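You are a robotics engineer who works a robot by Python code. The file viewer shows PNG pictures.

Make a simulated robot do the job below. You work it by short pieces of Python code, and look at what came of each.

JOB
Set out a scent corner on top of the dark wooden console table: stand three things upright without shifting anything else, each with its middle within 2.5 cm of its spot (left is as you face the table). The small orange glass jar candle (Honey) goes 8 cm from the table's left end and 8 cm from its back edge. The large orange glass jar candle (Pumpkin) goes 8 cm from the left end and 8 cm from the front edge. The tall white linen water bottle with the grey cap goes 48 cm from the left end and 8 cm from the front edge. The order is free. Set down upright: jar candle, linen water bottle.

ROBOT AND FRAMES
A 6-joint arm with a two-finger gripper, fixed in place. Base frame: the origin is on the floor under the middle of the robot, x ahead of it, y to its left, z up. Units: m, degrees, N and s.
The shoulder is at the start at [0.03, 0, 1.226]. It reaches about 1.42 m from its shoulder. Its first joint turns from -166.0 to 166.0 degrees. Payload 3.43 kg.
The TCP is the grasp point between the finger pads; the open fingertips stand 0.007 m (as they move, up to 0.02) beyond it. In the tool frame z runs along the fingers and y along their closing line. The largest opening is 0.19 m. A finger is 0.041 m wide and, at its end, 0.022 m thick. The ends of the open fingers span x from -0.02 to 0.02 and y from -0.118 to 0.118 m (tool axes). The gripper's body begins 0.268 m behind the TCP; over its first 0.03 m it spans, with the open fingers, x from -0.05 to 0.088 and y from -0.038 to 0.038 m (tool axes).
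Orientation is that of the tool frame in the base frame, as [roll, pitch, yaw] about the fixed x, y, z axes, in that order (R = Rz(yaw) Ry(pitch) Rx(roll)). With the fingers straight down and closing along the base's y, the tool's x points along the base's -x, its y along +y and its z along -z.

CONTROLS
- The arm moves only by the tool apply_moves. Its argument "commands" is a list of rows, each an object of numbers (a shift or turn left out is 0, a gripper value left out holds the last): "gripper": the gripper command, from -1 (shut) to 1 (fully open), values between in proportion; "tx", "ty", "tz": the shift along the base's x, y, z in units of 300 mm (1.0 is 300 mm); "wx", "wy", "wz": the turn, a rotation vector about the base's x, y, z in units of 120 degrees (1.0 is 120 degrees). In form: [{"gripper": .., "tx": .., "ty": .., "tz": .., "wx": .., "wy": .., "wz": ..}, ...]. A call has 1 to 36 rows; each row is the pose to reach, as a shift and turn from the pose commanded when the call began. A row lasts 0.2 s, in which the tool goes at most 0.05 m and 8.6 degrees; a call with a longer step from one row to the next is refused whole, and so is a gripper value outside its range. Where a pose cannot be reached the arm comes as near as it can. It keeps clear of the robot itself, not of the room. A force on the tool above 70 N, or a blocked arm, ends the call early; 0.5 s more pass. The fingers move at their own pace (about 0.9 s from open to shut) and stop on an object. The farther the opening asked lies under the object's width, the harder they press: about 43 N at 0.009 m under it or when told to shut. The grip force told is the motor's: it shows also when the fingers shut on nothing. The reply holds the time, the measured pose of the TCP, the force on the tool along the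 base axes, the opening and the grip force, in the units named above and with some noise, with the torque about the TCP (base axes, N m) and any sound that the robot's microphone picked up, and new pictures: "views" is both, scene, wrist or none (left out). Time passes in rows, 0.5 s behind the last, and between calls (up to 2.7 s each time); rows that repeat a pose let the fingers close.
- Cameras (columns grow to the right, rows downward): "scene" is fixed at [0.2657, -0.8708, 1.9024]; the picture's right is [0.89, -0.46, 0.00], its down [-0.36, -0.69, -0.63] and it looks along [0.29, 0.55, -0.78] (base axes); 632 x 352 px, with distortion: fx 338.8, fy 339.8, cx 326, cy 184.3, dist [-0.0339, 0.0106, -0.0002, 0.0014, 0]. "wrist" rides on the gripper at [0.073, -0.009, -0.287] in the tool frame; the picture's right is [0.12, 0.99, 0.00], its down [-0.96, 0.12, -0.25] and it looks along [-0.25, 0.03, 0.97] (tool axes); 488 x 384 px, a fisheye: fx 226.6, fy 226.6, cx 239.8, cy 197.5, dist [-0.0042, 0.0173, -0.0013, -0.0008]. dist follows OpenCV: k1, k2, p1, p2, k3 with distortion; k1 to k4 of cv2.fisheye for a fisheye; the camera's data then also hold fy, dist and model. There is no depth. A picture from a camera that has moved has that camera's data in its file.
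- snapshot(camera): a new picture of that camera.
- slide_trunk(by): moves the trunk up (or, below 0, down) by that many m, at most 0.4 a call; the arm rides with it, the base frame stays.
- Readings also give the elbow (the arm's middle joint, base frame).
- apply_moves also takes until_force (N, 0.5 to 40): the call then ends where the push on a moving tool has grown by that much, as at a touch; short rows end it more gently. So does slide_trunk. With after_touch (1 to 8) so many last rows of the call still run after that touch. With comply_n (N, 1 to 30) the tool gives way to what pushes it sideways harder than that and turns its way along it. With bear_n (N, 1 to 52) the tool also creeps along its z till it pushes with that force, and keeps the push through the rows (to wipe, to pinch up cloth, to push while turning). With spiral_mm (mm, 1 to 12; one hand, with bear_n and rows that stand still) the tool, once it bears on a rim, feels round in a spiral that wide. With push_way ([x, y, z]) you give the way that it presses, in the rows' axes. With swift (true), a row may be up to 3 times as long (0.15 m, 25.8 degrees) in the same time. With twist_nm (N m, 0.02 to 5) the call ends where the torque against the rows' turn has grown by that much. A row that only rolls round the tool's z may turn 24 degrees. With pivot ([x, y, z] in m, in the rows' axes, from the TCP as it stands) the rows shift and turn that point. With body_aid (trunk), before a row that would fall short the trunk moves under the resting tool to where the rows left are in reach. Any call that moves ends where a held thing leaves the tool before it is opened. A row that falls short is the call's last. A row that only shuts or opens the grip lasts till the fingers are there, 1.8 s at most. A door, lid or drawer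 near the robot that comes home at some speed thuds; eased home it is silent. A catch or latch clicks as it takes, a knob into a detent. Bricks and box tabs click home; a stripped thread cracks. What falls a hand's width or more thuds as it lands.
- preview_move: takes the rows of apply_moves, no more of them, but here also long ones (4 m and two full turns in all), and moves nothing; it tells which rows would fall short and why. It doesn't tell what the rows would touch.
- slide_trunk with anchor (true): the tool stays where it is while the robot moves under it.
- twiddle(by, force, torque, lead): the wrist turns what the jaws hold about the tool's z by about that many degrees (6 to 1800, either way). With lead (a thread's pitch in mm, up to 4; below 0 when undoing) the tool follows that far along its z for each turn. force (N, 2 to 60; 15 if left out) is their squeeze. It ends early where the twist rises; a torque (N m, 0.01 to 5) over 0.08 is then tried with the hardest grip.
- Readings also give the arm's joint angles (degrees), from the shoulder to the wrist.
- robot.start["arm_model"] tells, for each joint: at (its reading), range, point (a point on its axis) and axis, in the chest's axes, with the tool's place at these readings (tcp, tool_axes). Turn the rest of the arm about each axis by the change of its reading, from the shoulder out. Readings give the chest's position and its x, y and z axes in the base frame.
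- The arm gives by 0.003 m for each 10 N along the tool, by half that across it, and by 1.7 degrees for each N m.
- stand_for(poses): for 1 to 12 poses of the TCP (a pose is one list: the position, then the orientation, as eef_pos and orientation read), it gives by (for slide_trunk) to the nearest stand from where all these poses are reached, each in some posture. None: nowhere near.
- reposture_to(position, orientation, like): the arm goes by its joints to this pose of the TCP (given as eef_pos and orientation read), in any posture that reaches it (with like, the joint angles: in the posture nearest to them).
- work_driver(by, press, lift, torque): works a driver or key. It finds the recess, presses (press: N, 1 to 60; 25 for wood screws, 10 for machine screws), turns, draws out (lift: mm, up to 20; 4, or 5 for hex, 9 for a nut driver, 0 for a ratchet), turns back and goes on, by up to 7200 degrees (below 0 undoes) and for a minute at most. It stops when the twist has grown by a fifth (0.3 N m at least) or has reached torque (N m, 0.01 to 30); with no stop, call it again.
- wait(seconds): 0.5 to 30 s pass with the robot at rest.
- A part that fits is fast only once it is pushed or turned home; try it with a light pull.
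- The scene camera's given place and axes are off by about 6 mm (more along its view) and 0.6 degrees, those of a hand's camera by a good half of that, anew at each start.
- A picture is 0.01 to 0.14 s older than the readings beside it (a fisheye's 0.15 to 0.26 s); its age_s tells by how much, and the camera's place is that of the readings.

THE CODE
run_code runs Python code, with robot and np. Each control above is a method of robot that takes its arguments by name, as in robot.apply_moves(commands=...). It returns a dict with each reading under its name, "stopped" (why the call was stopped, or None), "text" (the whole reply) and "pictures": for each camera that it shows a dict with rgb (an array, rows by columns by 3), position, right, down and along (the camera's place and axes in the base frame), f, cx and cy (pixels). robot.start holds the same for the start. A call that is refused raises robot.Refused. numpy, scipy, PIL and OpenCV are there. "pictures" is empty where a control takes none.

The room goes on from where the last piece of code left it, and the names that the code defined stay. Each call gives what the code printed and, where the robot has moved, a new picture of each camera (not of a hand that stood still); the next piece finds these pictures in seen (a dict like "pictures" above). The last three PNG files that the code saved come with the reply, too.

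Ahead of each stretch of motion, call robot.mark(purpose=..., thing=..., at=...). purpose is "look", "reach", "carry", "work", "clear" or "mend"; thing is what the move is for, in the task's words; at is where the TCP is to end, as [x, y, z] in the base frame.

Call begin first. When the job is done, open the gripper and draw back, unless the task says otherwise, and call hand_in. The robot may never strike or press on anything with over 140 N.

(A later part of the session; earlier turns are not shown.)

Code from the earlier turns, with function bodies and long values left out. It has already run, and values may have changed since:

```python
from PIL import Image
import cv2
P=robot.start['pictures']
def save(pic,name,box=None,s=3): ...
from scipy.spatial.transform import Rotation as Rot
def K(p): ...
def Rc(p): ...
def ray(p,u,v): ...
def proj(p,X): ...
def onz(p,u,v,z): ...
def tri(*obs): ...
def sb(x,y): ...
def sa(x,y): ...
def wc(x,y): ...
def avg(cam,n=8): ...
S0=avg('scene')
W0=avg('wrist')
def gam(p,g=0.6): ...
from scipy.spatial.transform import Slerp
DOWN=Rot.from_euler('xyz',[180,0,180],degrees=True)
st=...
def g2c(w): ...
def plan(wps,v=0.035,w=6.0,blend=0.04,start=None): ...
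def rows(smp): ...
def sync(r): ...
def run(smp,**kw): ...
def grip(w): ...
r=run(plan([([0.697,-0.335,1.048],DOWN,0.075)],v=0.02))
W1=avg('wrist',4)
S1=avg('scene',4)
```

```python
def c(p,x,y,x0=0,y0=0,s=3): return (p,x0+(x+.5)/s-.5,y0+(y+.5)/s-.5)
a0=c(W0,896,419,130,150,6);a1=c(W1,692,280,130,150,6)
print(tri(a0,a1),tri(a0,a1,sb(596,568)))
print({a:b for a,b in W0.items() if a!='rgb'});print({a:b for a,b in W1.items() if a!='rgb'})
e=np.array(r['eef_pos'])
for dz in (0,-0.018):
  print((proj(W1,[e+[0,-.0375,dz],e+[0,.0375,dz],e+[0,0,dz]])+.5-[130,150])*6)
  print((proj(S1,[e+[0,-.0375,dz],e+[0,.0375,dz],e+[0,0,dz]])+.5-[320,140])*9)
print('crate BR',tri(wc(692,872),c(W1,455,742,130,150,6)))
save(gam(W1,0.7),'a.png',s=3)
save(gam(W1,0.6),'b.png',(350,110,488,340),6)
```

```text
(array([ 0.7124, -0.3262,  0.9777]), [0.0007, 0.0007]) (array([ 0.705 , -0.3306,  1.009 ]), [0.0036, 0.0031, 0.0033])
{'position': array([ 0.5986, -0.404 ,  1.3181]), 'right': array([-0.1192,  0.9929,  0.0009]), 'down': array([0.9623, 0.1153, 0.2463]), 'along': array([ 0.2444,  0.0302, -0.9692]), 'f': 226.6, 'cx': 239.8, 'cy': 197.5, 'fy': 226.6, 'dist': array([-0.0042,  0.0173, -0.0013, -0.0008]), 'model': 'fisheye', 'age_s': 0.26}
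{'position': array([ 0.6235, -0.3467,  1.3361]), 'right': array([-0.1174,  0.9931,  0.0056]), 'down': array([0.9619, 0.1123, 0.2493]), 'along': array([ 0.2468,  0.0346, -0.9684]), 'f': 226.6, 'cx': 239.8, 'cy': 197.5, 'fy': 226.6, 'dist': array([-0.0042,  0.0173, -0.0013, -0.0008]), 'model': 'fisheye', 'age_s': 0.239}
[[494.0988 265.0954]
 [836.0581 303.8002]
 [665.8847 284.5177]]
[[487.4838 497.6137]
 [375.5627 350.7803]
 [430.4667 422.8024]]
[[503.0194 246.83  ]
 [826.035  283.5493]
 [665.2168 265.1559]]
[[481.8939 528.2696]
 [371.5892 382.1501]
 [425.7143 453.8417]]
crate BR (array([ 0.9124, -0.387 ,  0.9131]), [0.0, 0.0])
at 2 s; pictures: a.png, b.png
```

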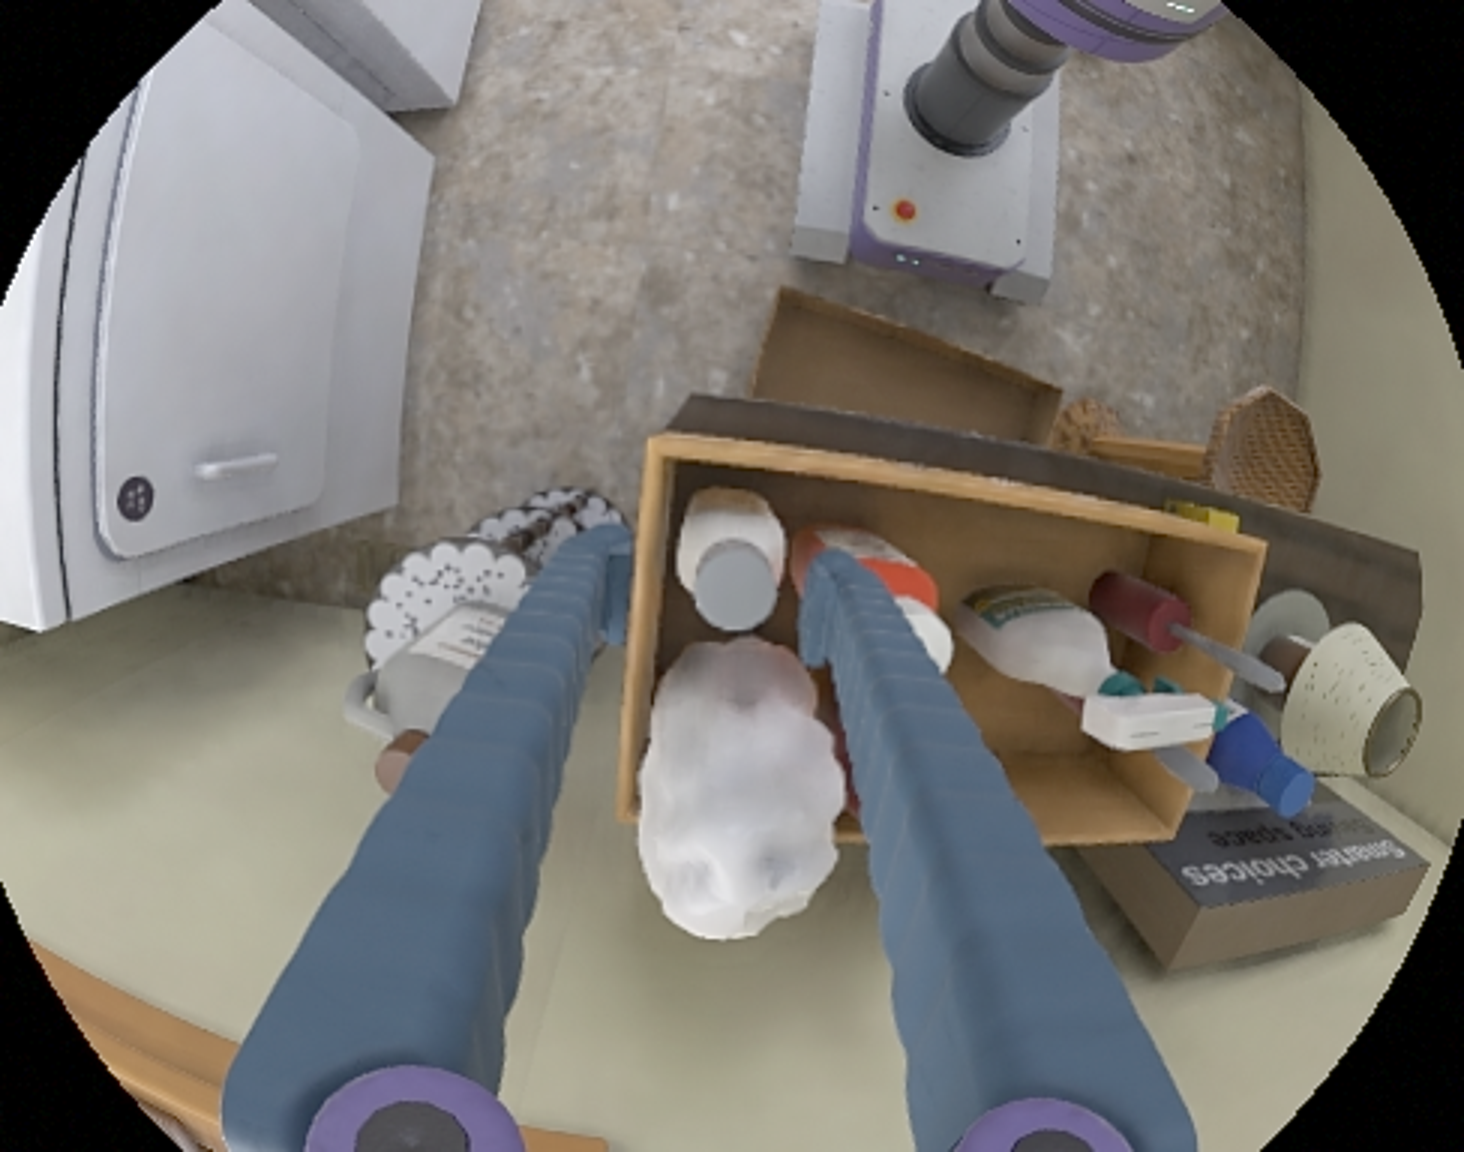

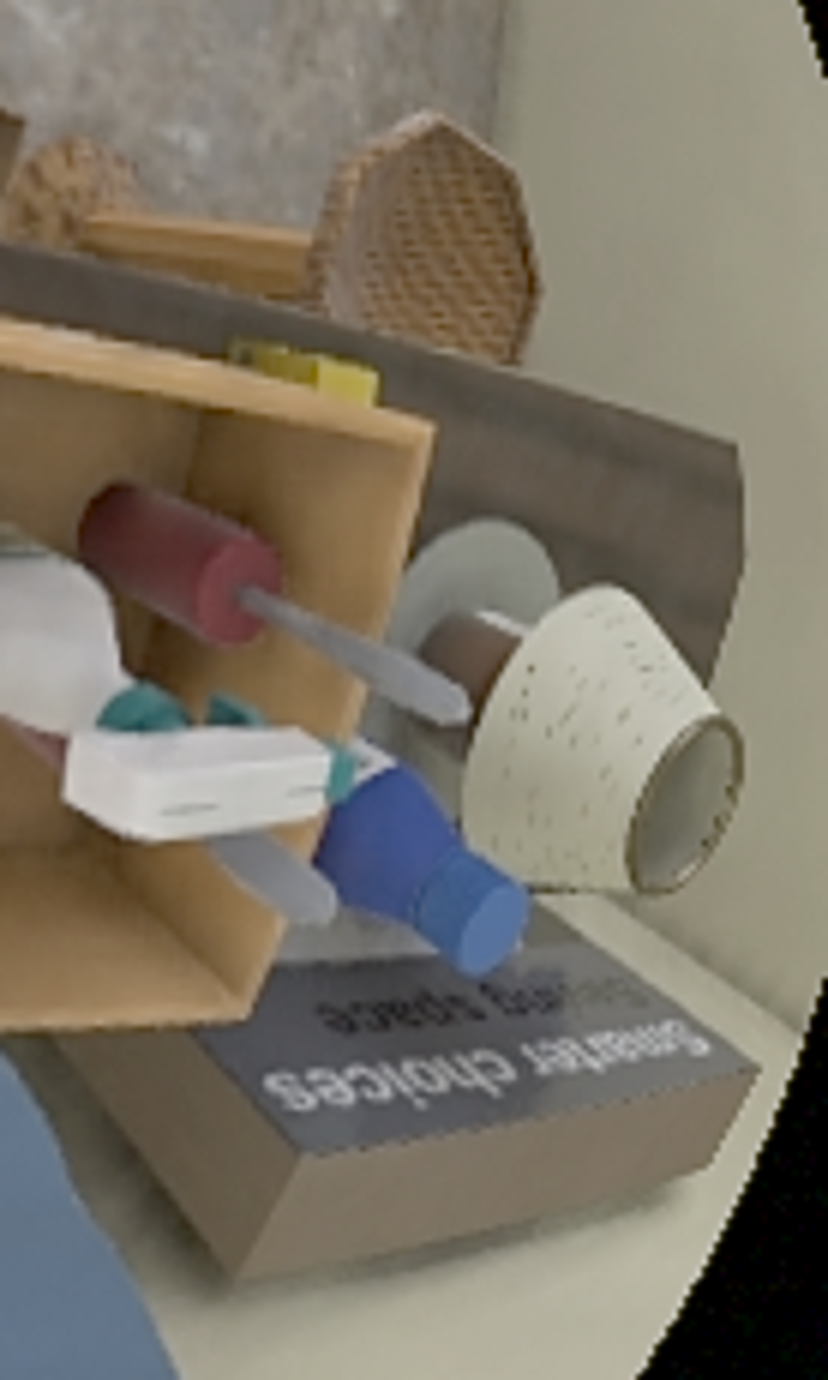

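```python
def ortho(p,z,xr,yr,res):
    xs=np.arange(xr[1],xr[0],-res);ys=np.arange(yr[1],yr[0],-res)
    X,Y=np.meshgrid(xs,ys,indexing='ij')
    uv=proj(p,np.c_[X.ravel(),Y.ravel(),np.full(X.size,z)]).astype(np.float32)
    return cv2.remap(p['rgb'],uv[:,0].reshape(X.shape),uv[:,1].reshape(X.shape),cv2.INTER_CUBIC)
def hp(a,s=2):
    g=a.astype(np.float32).mean(2); return cv2.GaussianBlur(g,(0,0),s)-cv2.GaussianBlur(g,(0,0),s*8)
def match(pa,pb,x,y,z=0,h=0.09,m=0.06,res=0.002):
    A=hp(ortho(pa,z,(x-h-m,x+h+m),(y-h-m,y+h+m),res));B=hp(ortho(pb,z,(x-h-m,x+h+m),(y-h-m,y+h+m),res))
    k=int(round(m/res)); M=cv2.matchTemplate(B,A[k:-k,k:-k],cv2.TM_CCOEFF_NORMED)
    i,j=np.unravel_index(M.argmax(),M.shape)
    return -(i-k)*res,-(j-k)*res,float(M.max())
for x,y in [(0.4,-0.5),(0.6,-0.6),(0.1,-0.5),(-0.2,-0.5),(0.1,-0.8),(0.5,-0.8),(0.1,0.55),(0.3,0.55),(0.5,-0.45),(-0.1,0.6)]:
    print(x,y,np.round(match(W0,W1,x,y),3),np.round(match(W0,S0,x,y),3))
Image.fromarray(np.hstack([ortho(p,0,(-0.5,1.2),(-1.2,1.1),0.004) for p in (W0,W1,S0)])).save('a.png')
for i in range(3):
    q=robot.snapshot(camera='wrist'); print(q.get('eef_pos'),q.get('orientation'),q['pictures']['wrist']['position'])
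```

```text
0.4 -0.5 [0.    0.002 0.995] [0.01  0.014 0.365]
0.6 -0.6 [0.   0.   0.99] [-0.058 -0.01   0.295]
0.1 -0.5 [0.    0.002 0.996] [0.06  0.048 0.058]
-0.2 -0.5 [0.002 0.004 0.866] [0.06 0.06 0.  ]
0.1 -0.8 [-0.002  0.002  0.99 ] [0.06 0.06 0.  ]
0.5 -0.8 [0.    0.    0.991] [0.06 0.06 0.  ]
0.1 0.55 [0.002 0.002 0.989] [0.02  0.024 0.347]
0.3 0.55 [0.002 0.002 0.984] [0.022 0.026 0.981]
0.5 -0.45 [-0.004  0.     0.652] [0.014 0.02  0.493]
-0.1 0.6 [0.002 0.002 0.988] [ 0.016 -0.036  0.166]
None None [ 0.6235 -0.3467  1.3361]
None None [ 0.6235 -0.3467  1.3361]
None None [ 0.6235 -0.3467  1.3361]
at 2 s; pictures: a.png
```

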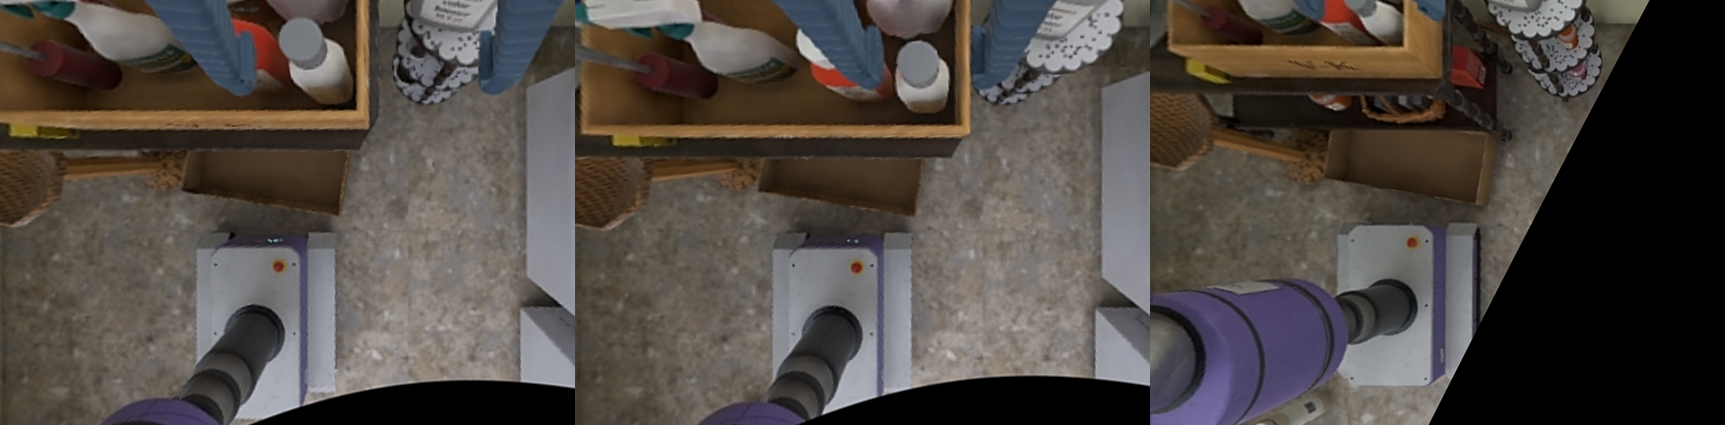

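```python
robot.mark(purpose='reach',thing='linen water bottle',at=[0.706,-0.327,0.984])
r=run(plan([([0.707,-0.3265,1.015],DOWN,0.068),([0.707,-0.3265,0.982],DOWN,0.068)],v=0.018,blend=0.015))
W2=avg('wrist',4);S2=avg('scene',4)
save(gam(W2,0.8),'a.png',(190,150,300,250),9)
save(gam(S2,0.8),'b.png',(320,140,430,250),9)
```

```text
time: 4.0
eef_pos: [0.7058, -0.3272, 0.9847]
orientation: [179.8, 0.2, 179.9]
ft_force: [-0.5, -0.6, 0.0]
ft_torque: [0.01, -0.06, -0.02]
gripper_width: 0.0678
gripper_force: 0.0
joint angles: [25.9, 38.6, 0.0, 91.4, 0.2, 49.9, -26.1]
elbow: [0.3815, -0.173, 1.6424]
joints allow a turn about the tool's z of: [190.0, -140.0]
trunk travel left (down, up): [-0.203, 0.237]
chest position: [0.001, -0.0, 1.2246]
chest axes: [[1.0, -0.0001, -0.0008], [0.0001, 1.0, 0.0002], [0.0008, -0.0002, 1.0]]
stopped: None cmd [ 0.707  -0.3265  0.982 ]
at 4 s; pictures: scene, wrist, a.png, b.png
```

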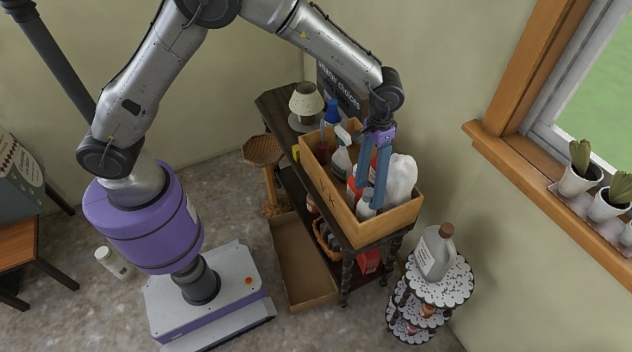

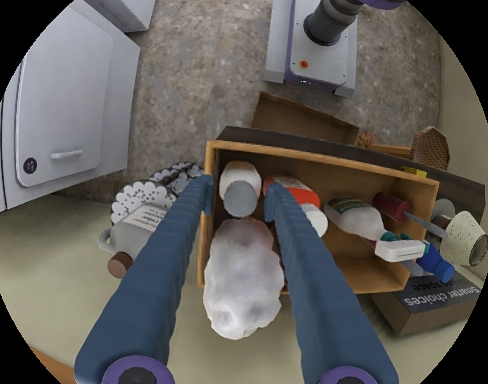

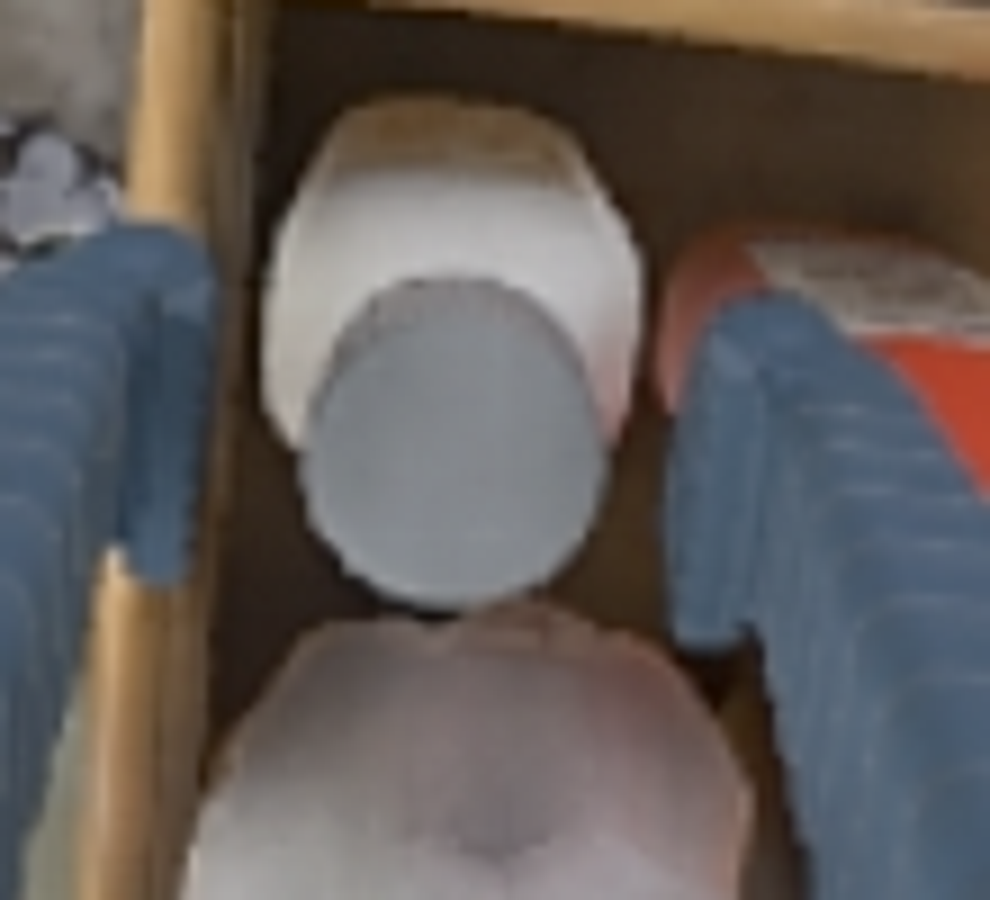

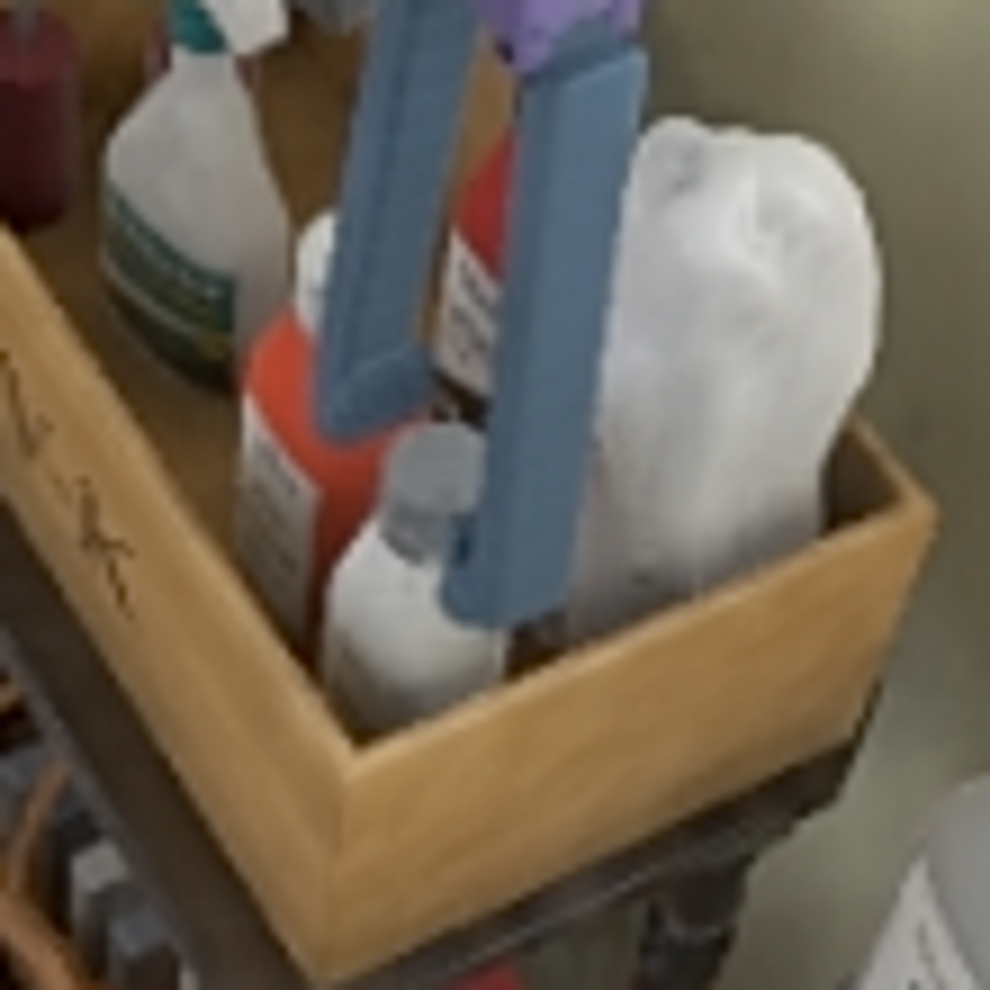

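```python
p=st['p']+[0,0.002,0]
r=run([(p,DOWN,0.05),(p,DOWN,0.0)])
W3=avg('wrist',4);S3=avg('scene',4)
save(gam(W3,0.8),'a.png',(190,150,300,250),9)
save(gam(S3,0.8),'b.png',(320,140,430,250),9)
print('table FR',tri(wc(755,432),c(W1,692,394)))
print('crate FR',tri(wc(733,475),c(W1,648,436)))
```

```text
time: 5.0
eef_pos: [0.7062, -0.3252, 0.9841]
orientation: [-179.9, 0.0, 180.0]
ft_force: [-0.3, -1.6, -0.1]
ft_torque: [-0.06, -0.02, 0.01]
gripper_width: 0.0436
gripper_force: 42.4
joint angles: [25.7, 38.6, 0.0, 91.5, -0.1, 49.9, -25.6]
elbow: [0.3827, -0.1708, 1.6433]
joints allow a turn about the tool's z of: [190.0, -140.0]
trunk travel left (down, up): [-0.203, 0.237]
chest position: [0.0012, 0.0001, 1.2245]
chest axes: [[1.0, -0.0001, -0.0009], [0.0001, 1.0, 0.0001], [0.0009, -0.0001, 1.0]]
stopped: None cmd [ 0.707  -0.3245  0.982 ]
table FR (array([ 0.6009, -0.3721,  0.7139]), [0.0007, 0.0007])
crate FR (array([ 0.6349, -0.3921,  0.8583]), [0.0035, 0.0035])
at 5 s; pictures: scene, wrist, a.png, b.png
```

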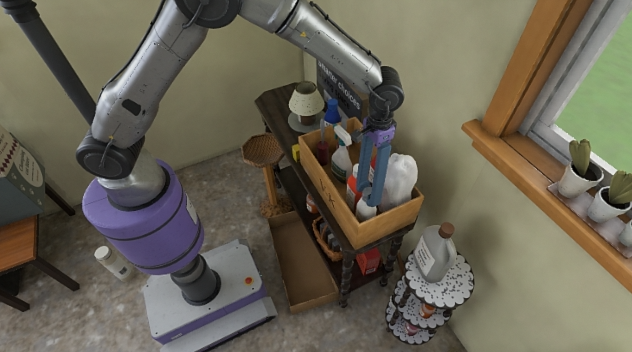

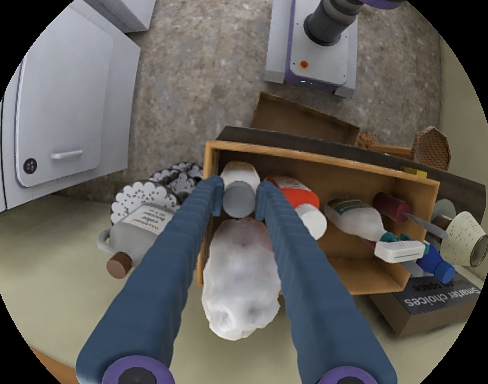

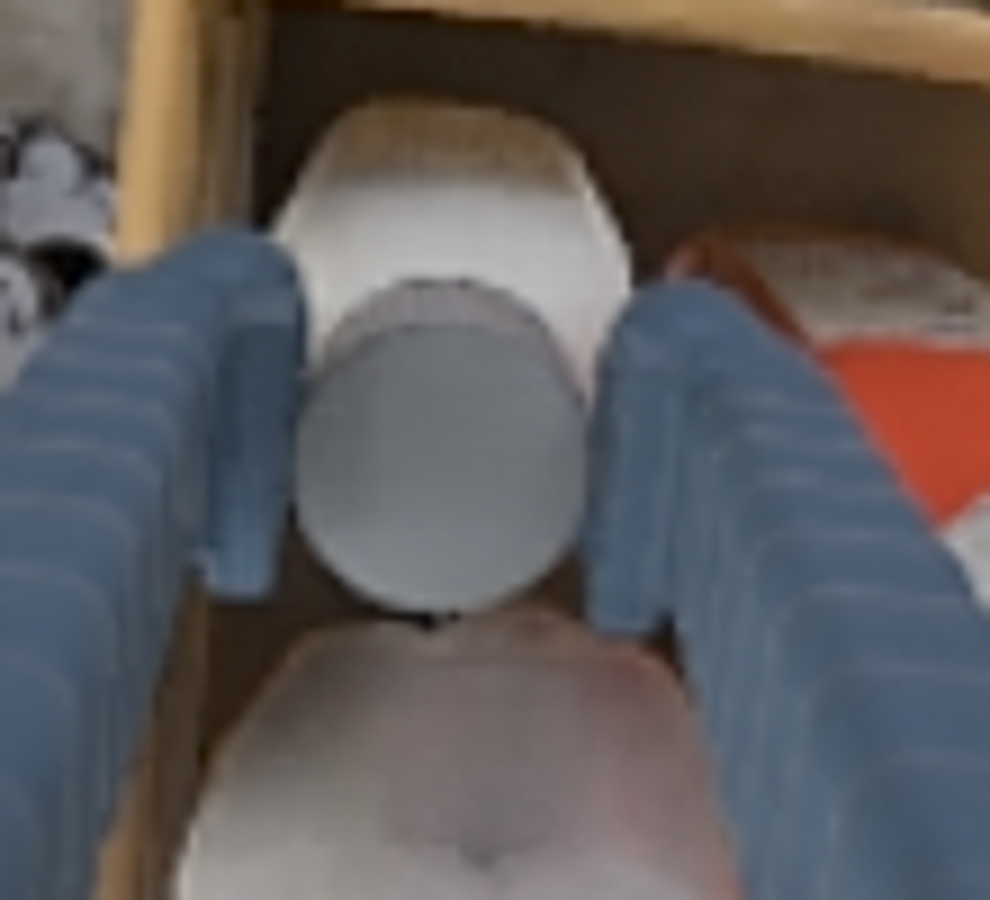

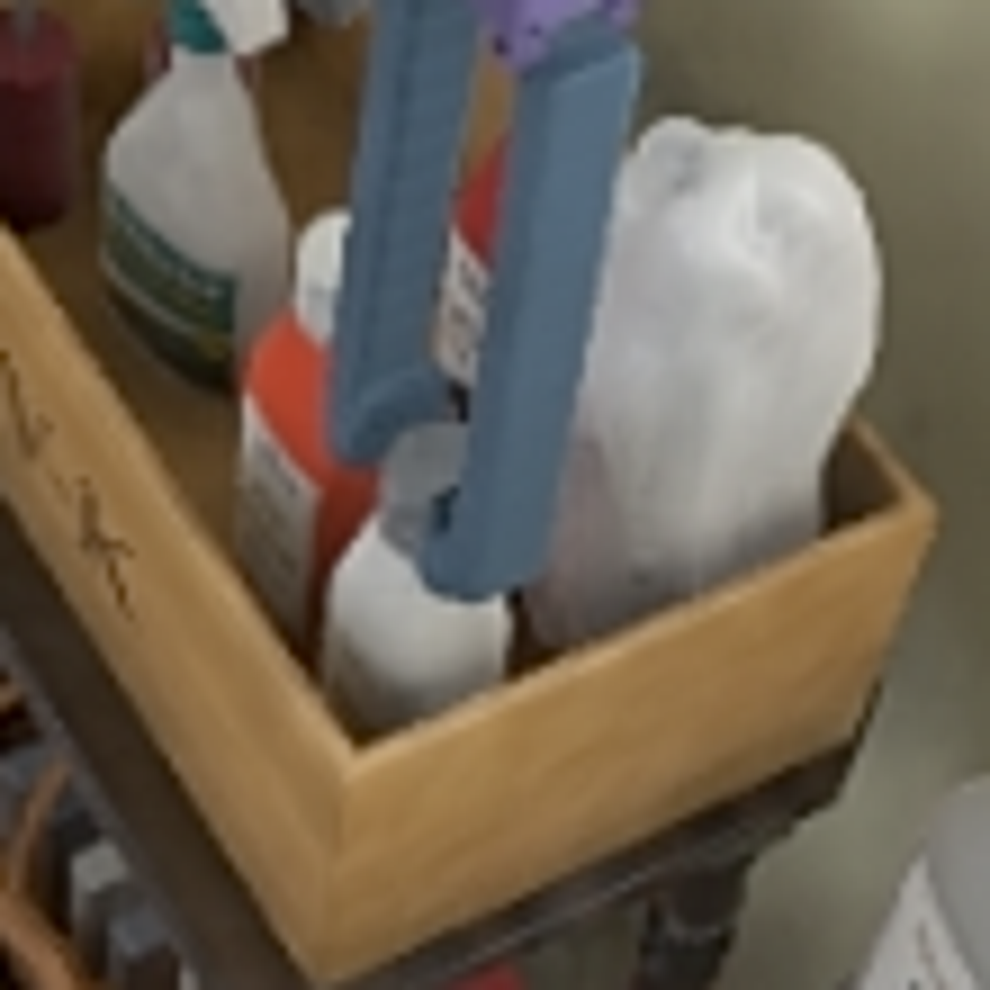

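```python
robot.mark(purpose='carry',thing='linen water bottle',at=[0.68,0.20,0.975])
r=run(plan([([0.707,-0.3245,1.205],DOWN,0.0)],v=0.03))
W4=avg('wrist',4);S4=avg('scene',4)
save(gam(W4,0.7),'a.png',s=3)
save(gam(S4,0.8),'b.png',(300,100,440,250),7)
```

```text
time: 6.6
eef_pos: [0.7064, -0.3225, 1.1003]
orientation: [180.0, -0.3, 180.0]
ft_force: [-0.3, -0.8, -0.1]
ft_torque: [-0.07, 0.02, 0.03]
gripper_width: 0.0
gripper_force: 39.9
joint angles: [25.6, 33.0, 0.0, 84.8, -0.1, 62.2, -25.5]
elbow: [0.3465, -0.1521, 1.6804]
joints allow a turn about the tool's z of: [190.0, -140.0]
trunk travel left (down, up): [-0.203, 0.237]
chest position: [0.0015, 0.0002, 1.2245]
chest axes: [[1.0, -0.0001, -0.0012], [0.0001, 1.0, 0.0], [0.0012, 0.0, 1.0]]
stopped in row 6: the held thing left the tool; the commanded pose is now the measured one
stopped: stopped in row 6: the held thing left the tool; the commanded pose is now the measured one cmd [ 0.7064 -0.3225  1.1003]
at 7 s; pictures: scene, wrist, a.png, b.png
```

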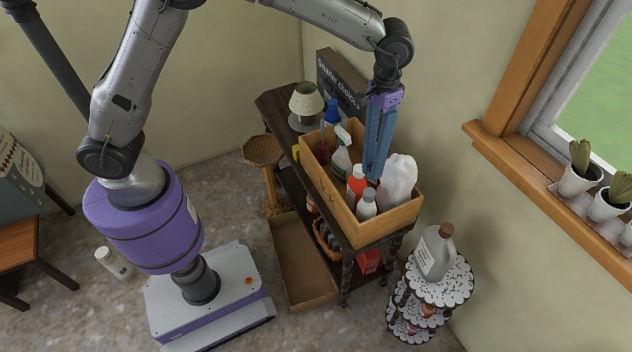

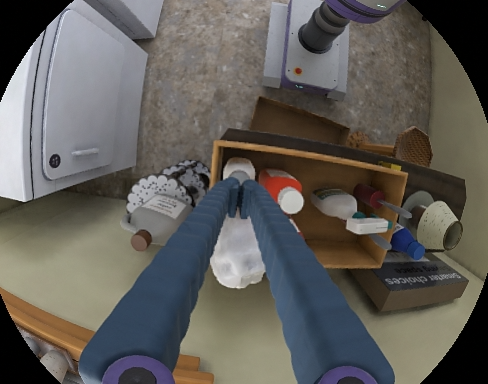

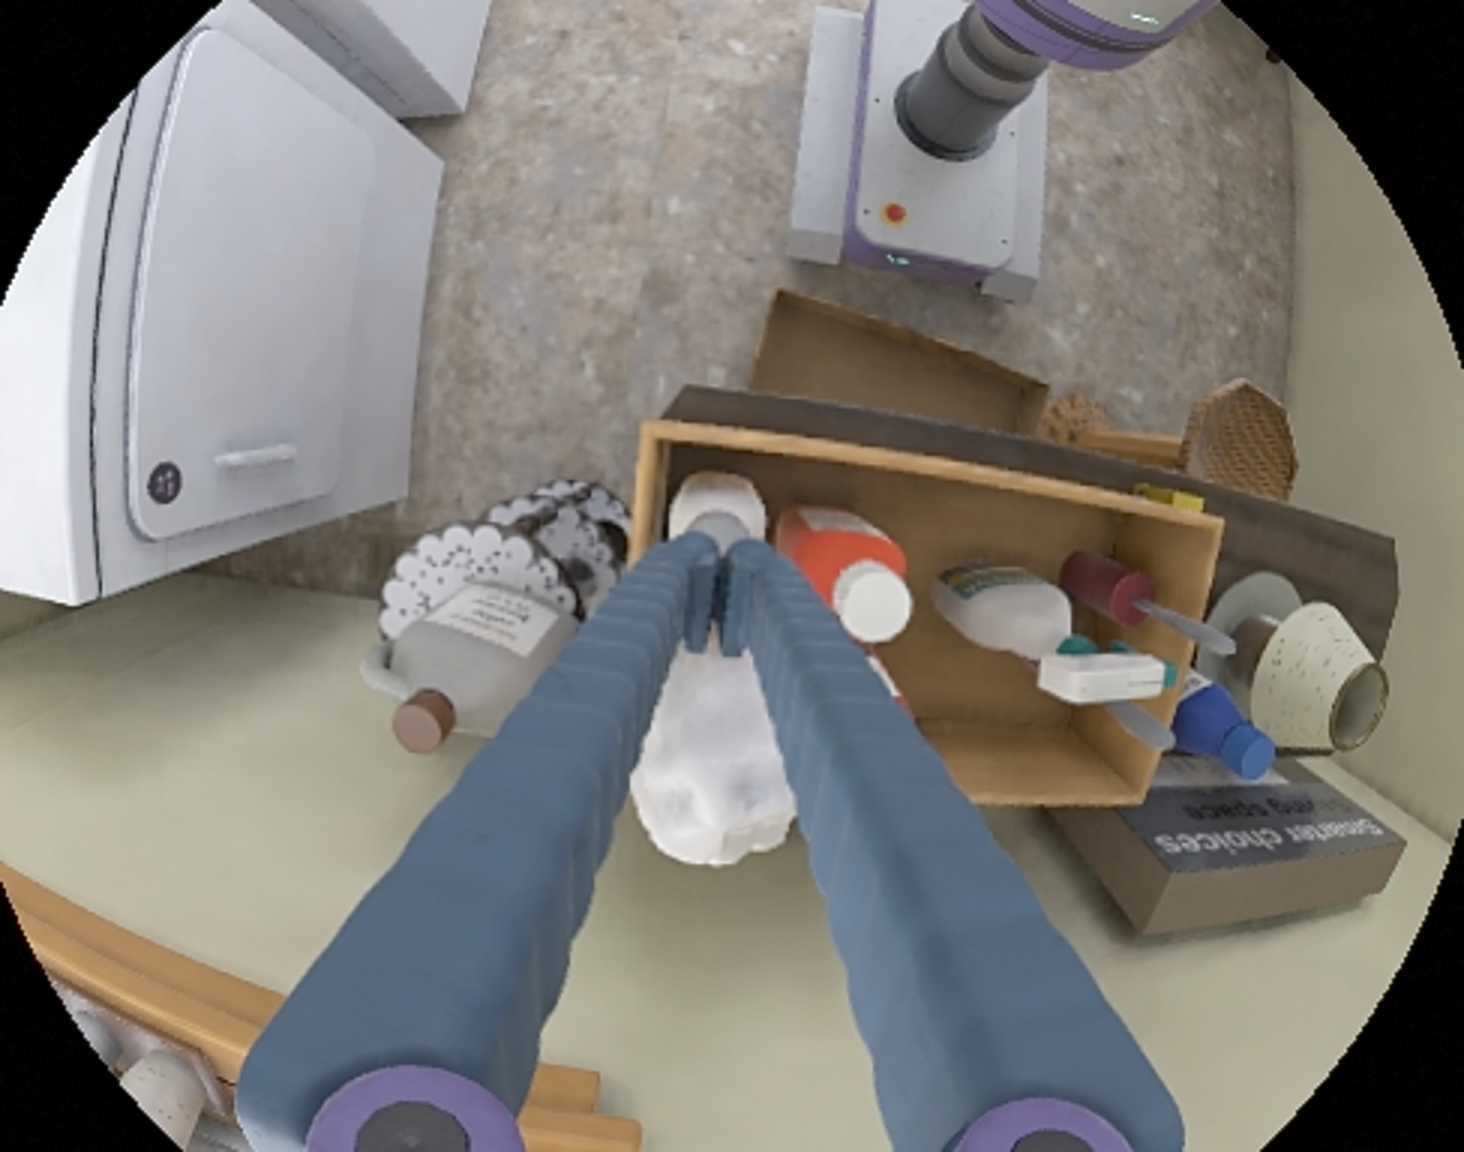

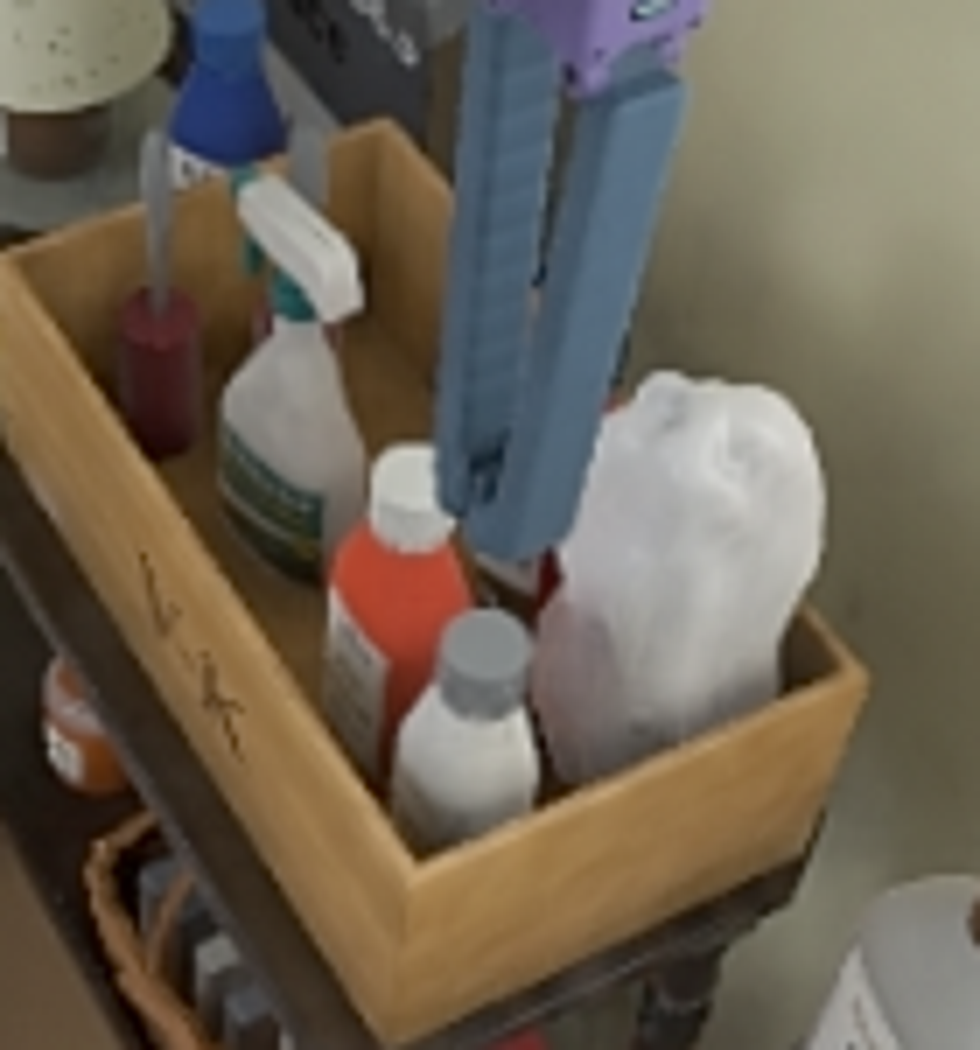

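```python
robot.mark(purpose='mend',thing='linen water bottle',at=[0.708,-0.3245,0.958])
r=run(plan([([0.708,-0.3245,1.01],DOWN,0.07),([0.708,-0.3245,0.958],DOWN,0.07)],v=0.022,blend=0.015))
W5=avg('wrist',4);S5=avg('scene',4)
save(gam(W5,0.8),'a.png',(190,150,300,250),9)
save(gam(S5,0.8),'b.png',(320,140,430,250),9)
```

```text
time: 8.8
eef_pos: [0.7092, -0.3261, 0.9583]
orientation: [-179.9, -0.4, 180.0]
ft_force: [0.7, 0.0, -0.1]
ft_torque: [-0.02, 0.05, 0.0]
gripper_width: 0.0692
gripper_force: 0.0
joint angles: [25.6, 40.4, 0.0, 91.7, -0.2, 48.0, -25.4]
elbow: [0.3925, -0.1761, 1.6322]
joints allow a turn about the tool's z of: [190.0, -140.0]
trunk travel left (down, up): [-0.203, 0.237]
chest position: [0.0016, -0.0, 1.2245]
chest axes: [[1.0, 0.0, -0.0012], [0.0, 1.0, 0.0001], [0.0012, -0.0001, 1.0]]
stopped: None cmd [ 0.708  -0.3245  0.958 ]
at 9 s; pictures: scene, wrist, a.png, b.png
```

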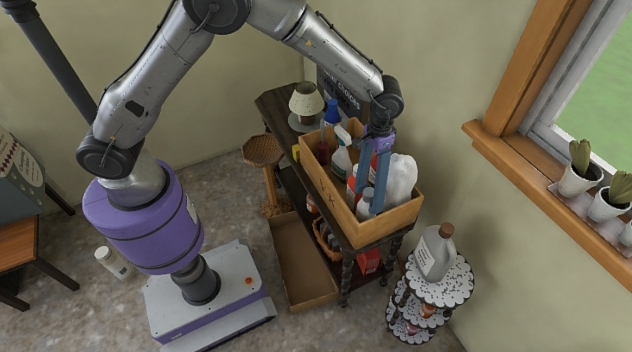

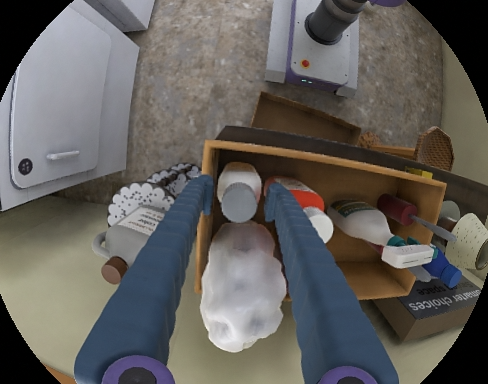

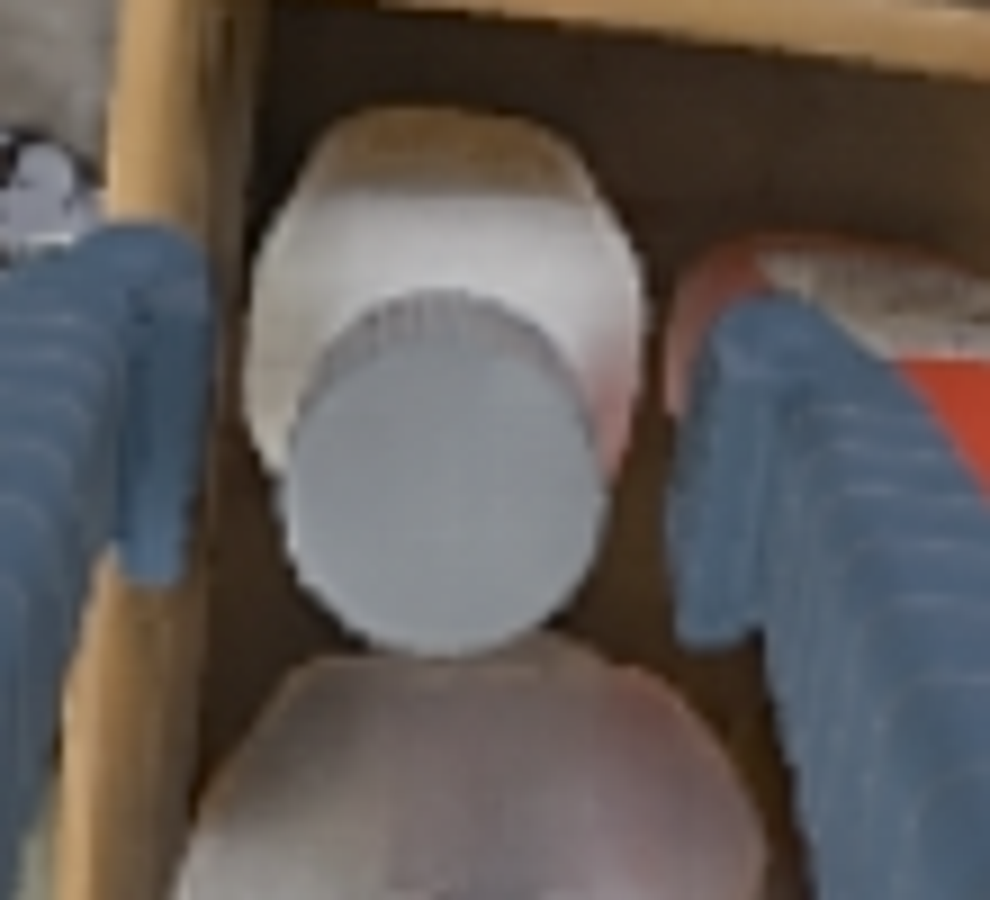

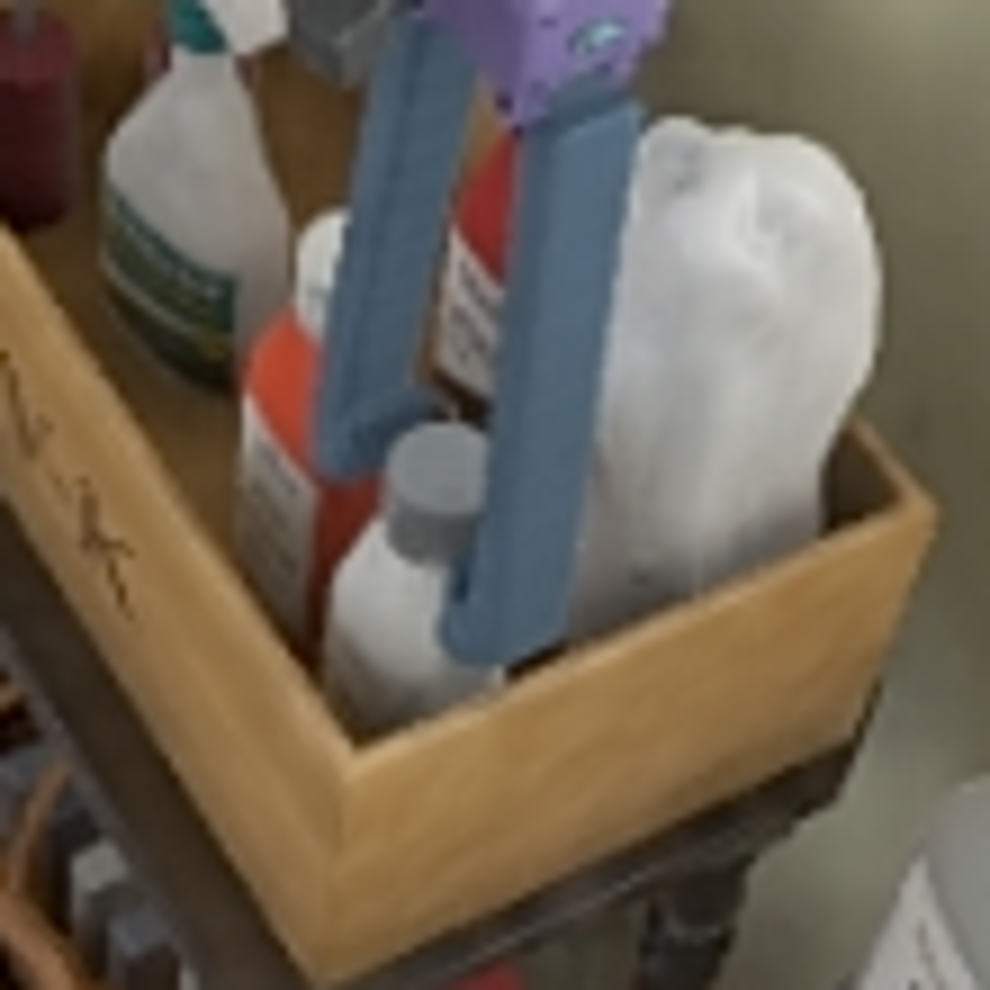

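```python
p=st['p']+[0.003,0.001,-0.002]
r=run([(p,DOWN,0.055),(p,DOWN,0.0)])
zb0=r['eef_pos'][2]
if 0.04<r['gripper_width']<0.05:
    robot.mark(purpose='carry',thing='linen water bottle',at=[0.68,0.21,0.945])
    r=run([(p+[0,0,z],DOWN,0.0) for z in (0.003,0.009,0.018,0.032,0.052,0.078,0.106,0.134,0.162,0.188,0.208,0.219)])
W6=avg('wrist',4);S6=avg('scene',4)
save(gam(W6,0.7),'a.png',s=3)
save(gam(S6,0.8),'b.png',(300,100,440,250),7)
```

```text
time: 9.8
eef_pos: [0.71, -0.3253, 0.9574]
orientation: [-179.9, 0.1, 180.0]
ft_force: [-0.6, -0.4, 2.8]
ft_torque: [-0.01, 0.05, 0.02]
gripper_width: 0.042
gripper_force: 42.8
joint angles: [25.6, 40.4, 0.0, 91.8, 0.0, 47.6, -25.6]
elbow: [0.3929, -0.1746, 1.6291]
joints allow a turn about the tool's z of: [190.0, -140.0]
trunk travel left (down, up): [-0.203, 0.237]
chest position: [0.001, 0.0001, 1.2246]
chest axes: [[1.0, 0.0, -0.0008], [0.0, 1.0, 0.0001], [0.0008, -0.0001, 1.0]]
stopped: None cmd [ 0.711  -0.3235  0.956 ]
time: 12.6
eef_pos: [0.7109, -0.3263, 1.1754]
orientation: [-179.9, 0.1, 180.0]
ft_force: [-0.5, 0.5, -4.2]
ft_torque: [0.06, -0.02, -0.01]
gripper_width: 0.042
gripper_force: 42.5
joint angles: [25.6, 30.8, 0.0, 78.5, 0.0, 70.5, -25.6]
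elbow: [0.3266, -0.1442, 1.6901]
joints allow a turn about the tool's z of: [190.0, -140.0]
trunk travel left (down, up): [-0.203, 0.237]
chest position: [0.0014, 0.0001, 1.2245]
chest axes: [[1.0, 0.0, -0.0011], [0.0, 1.0, 0.0001], [0.0011, -0.0001, 1.0]]
stopped: None cmd [ 0.711  -0.3235  1.175 ]
at 13 s; pictures: scene, wrist, a.png, b.png
```

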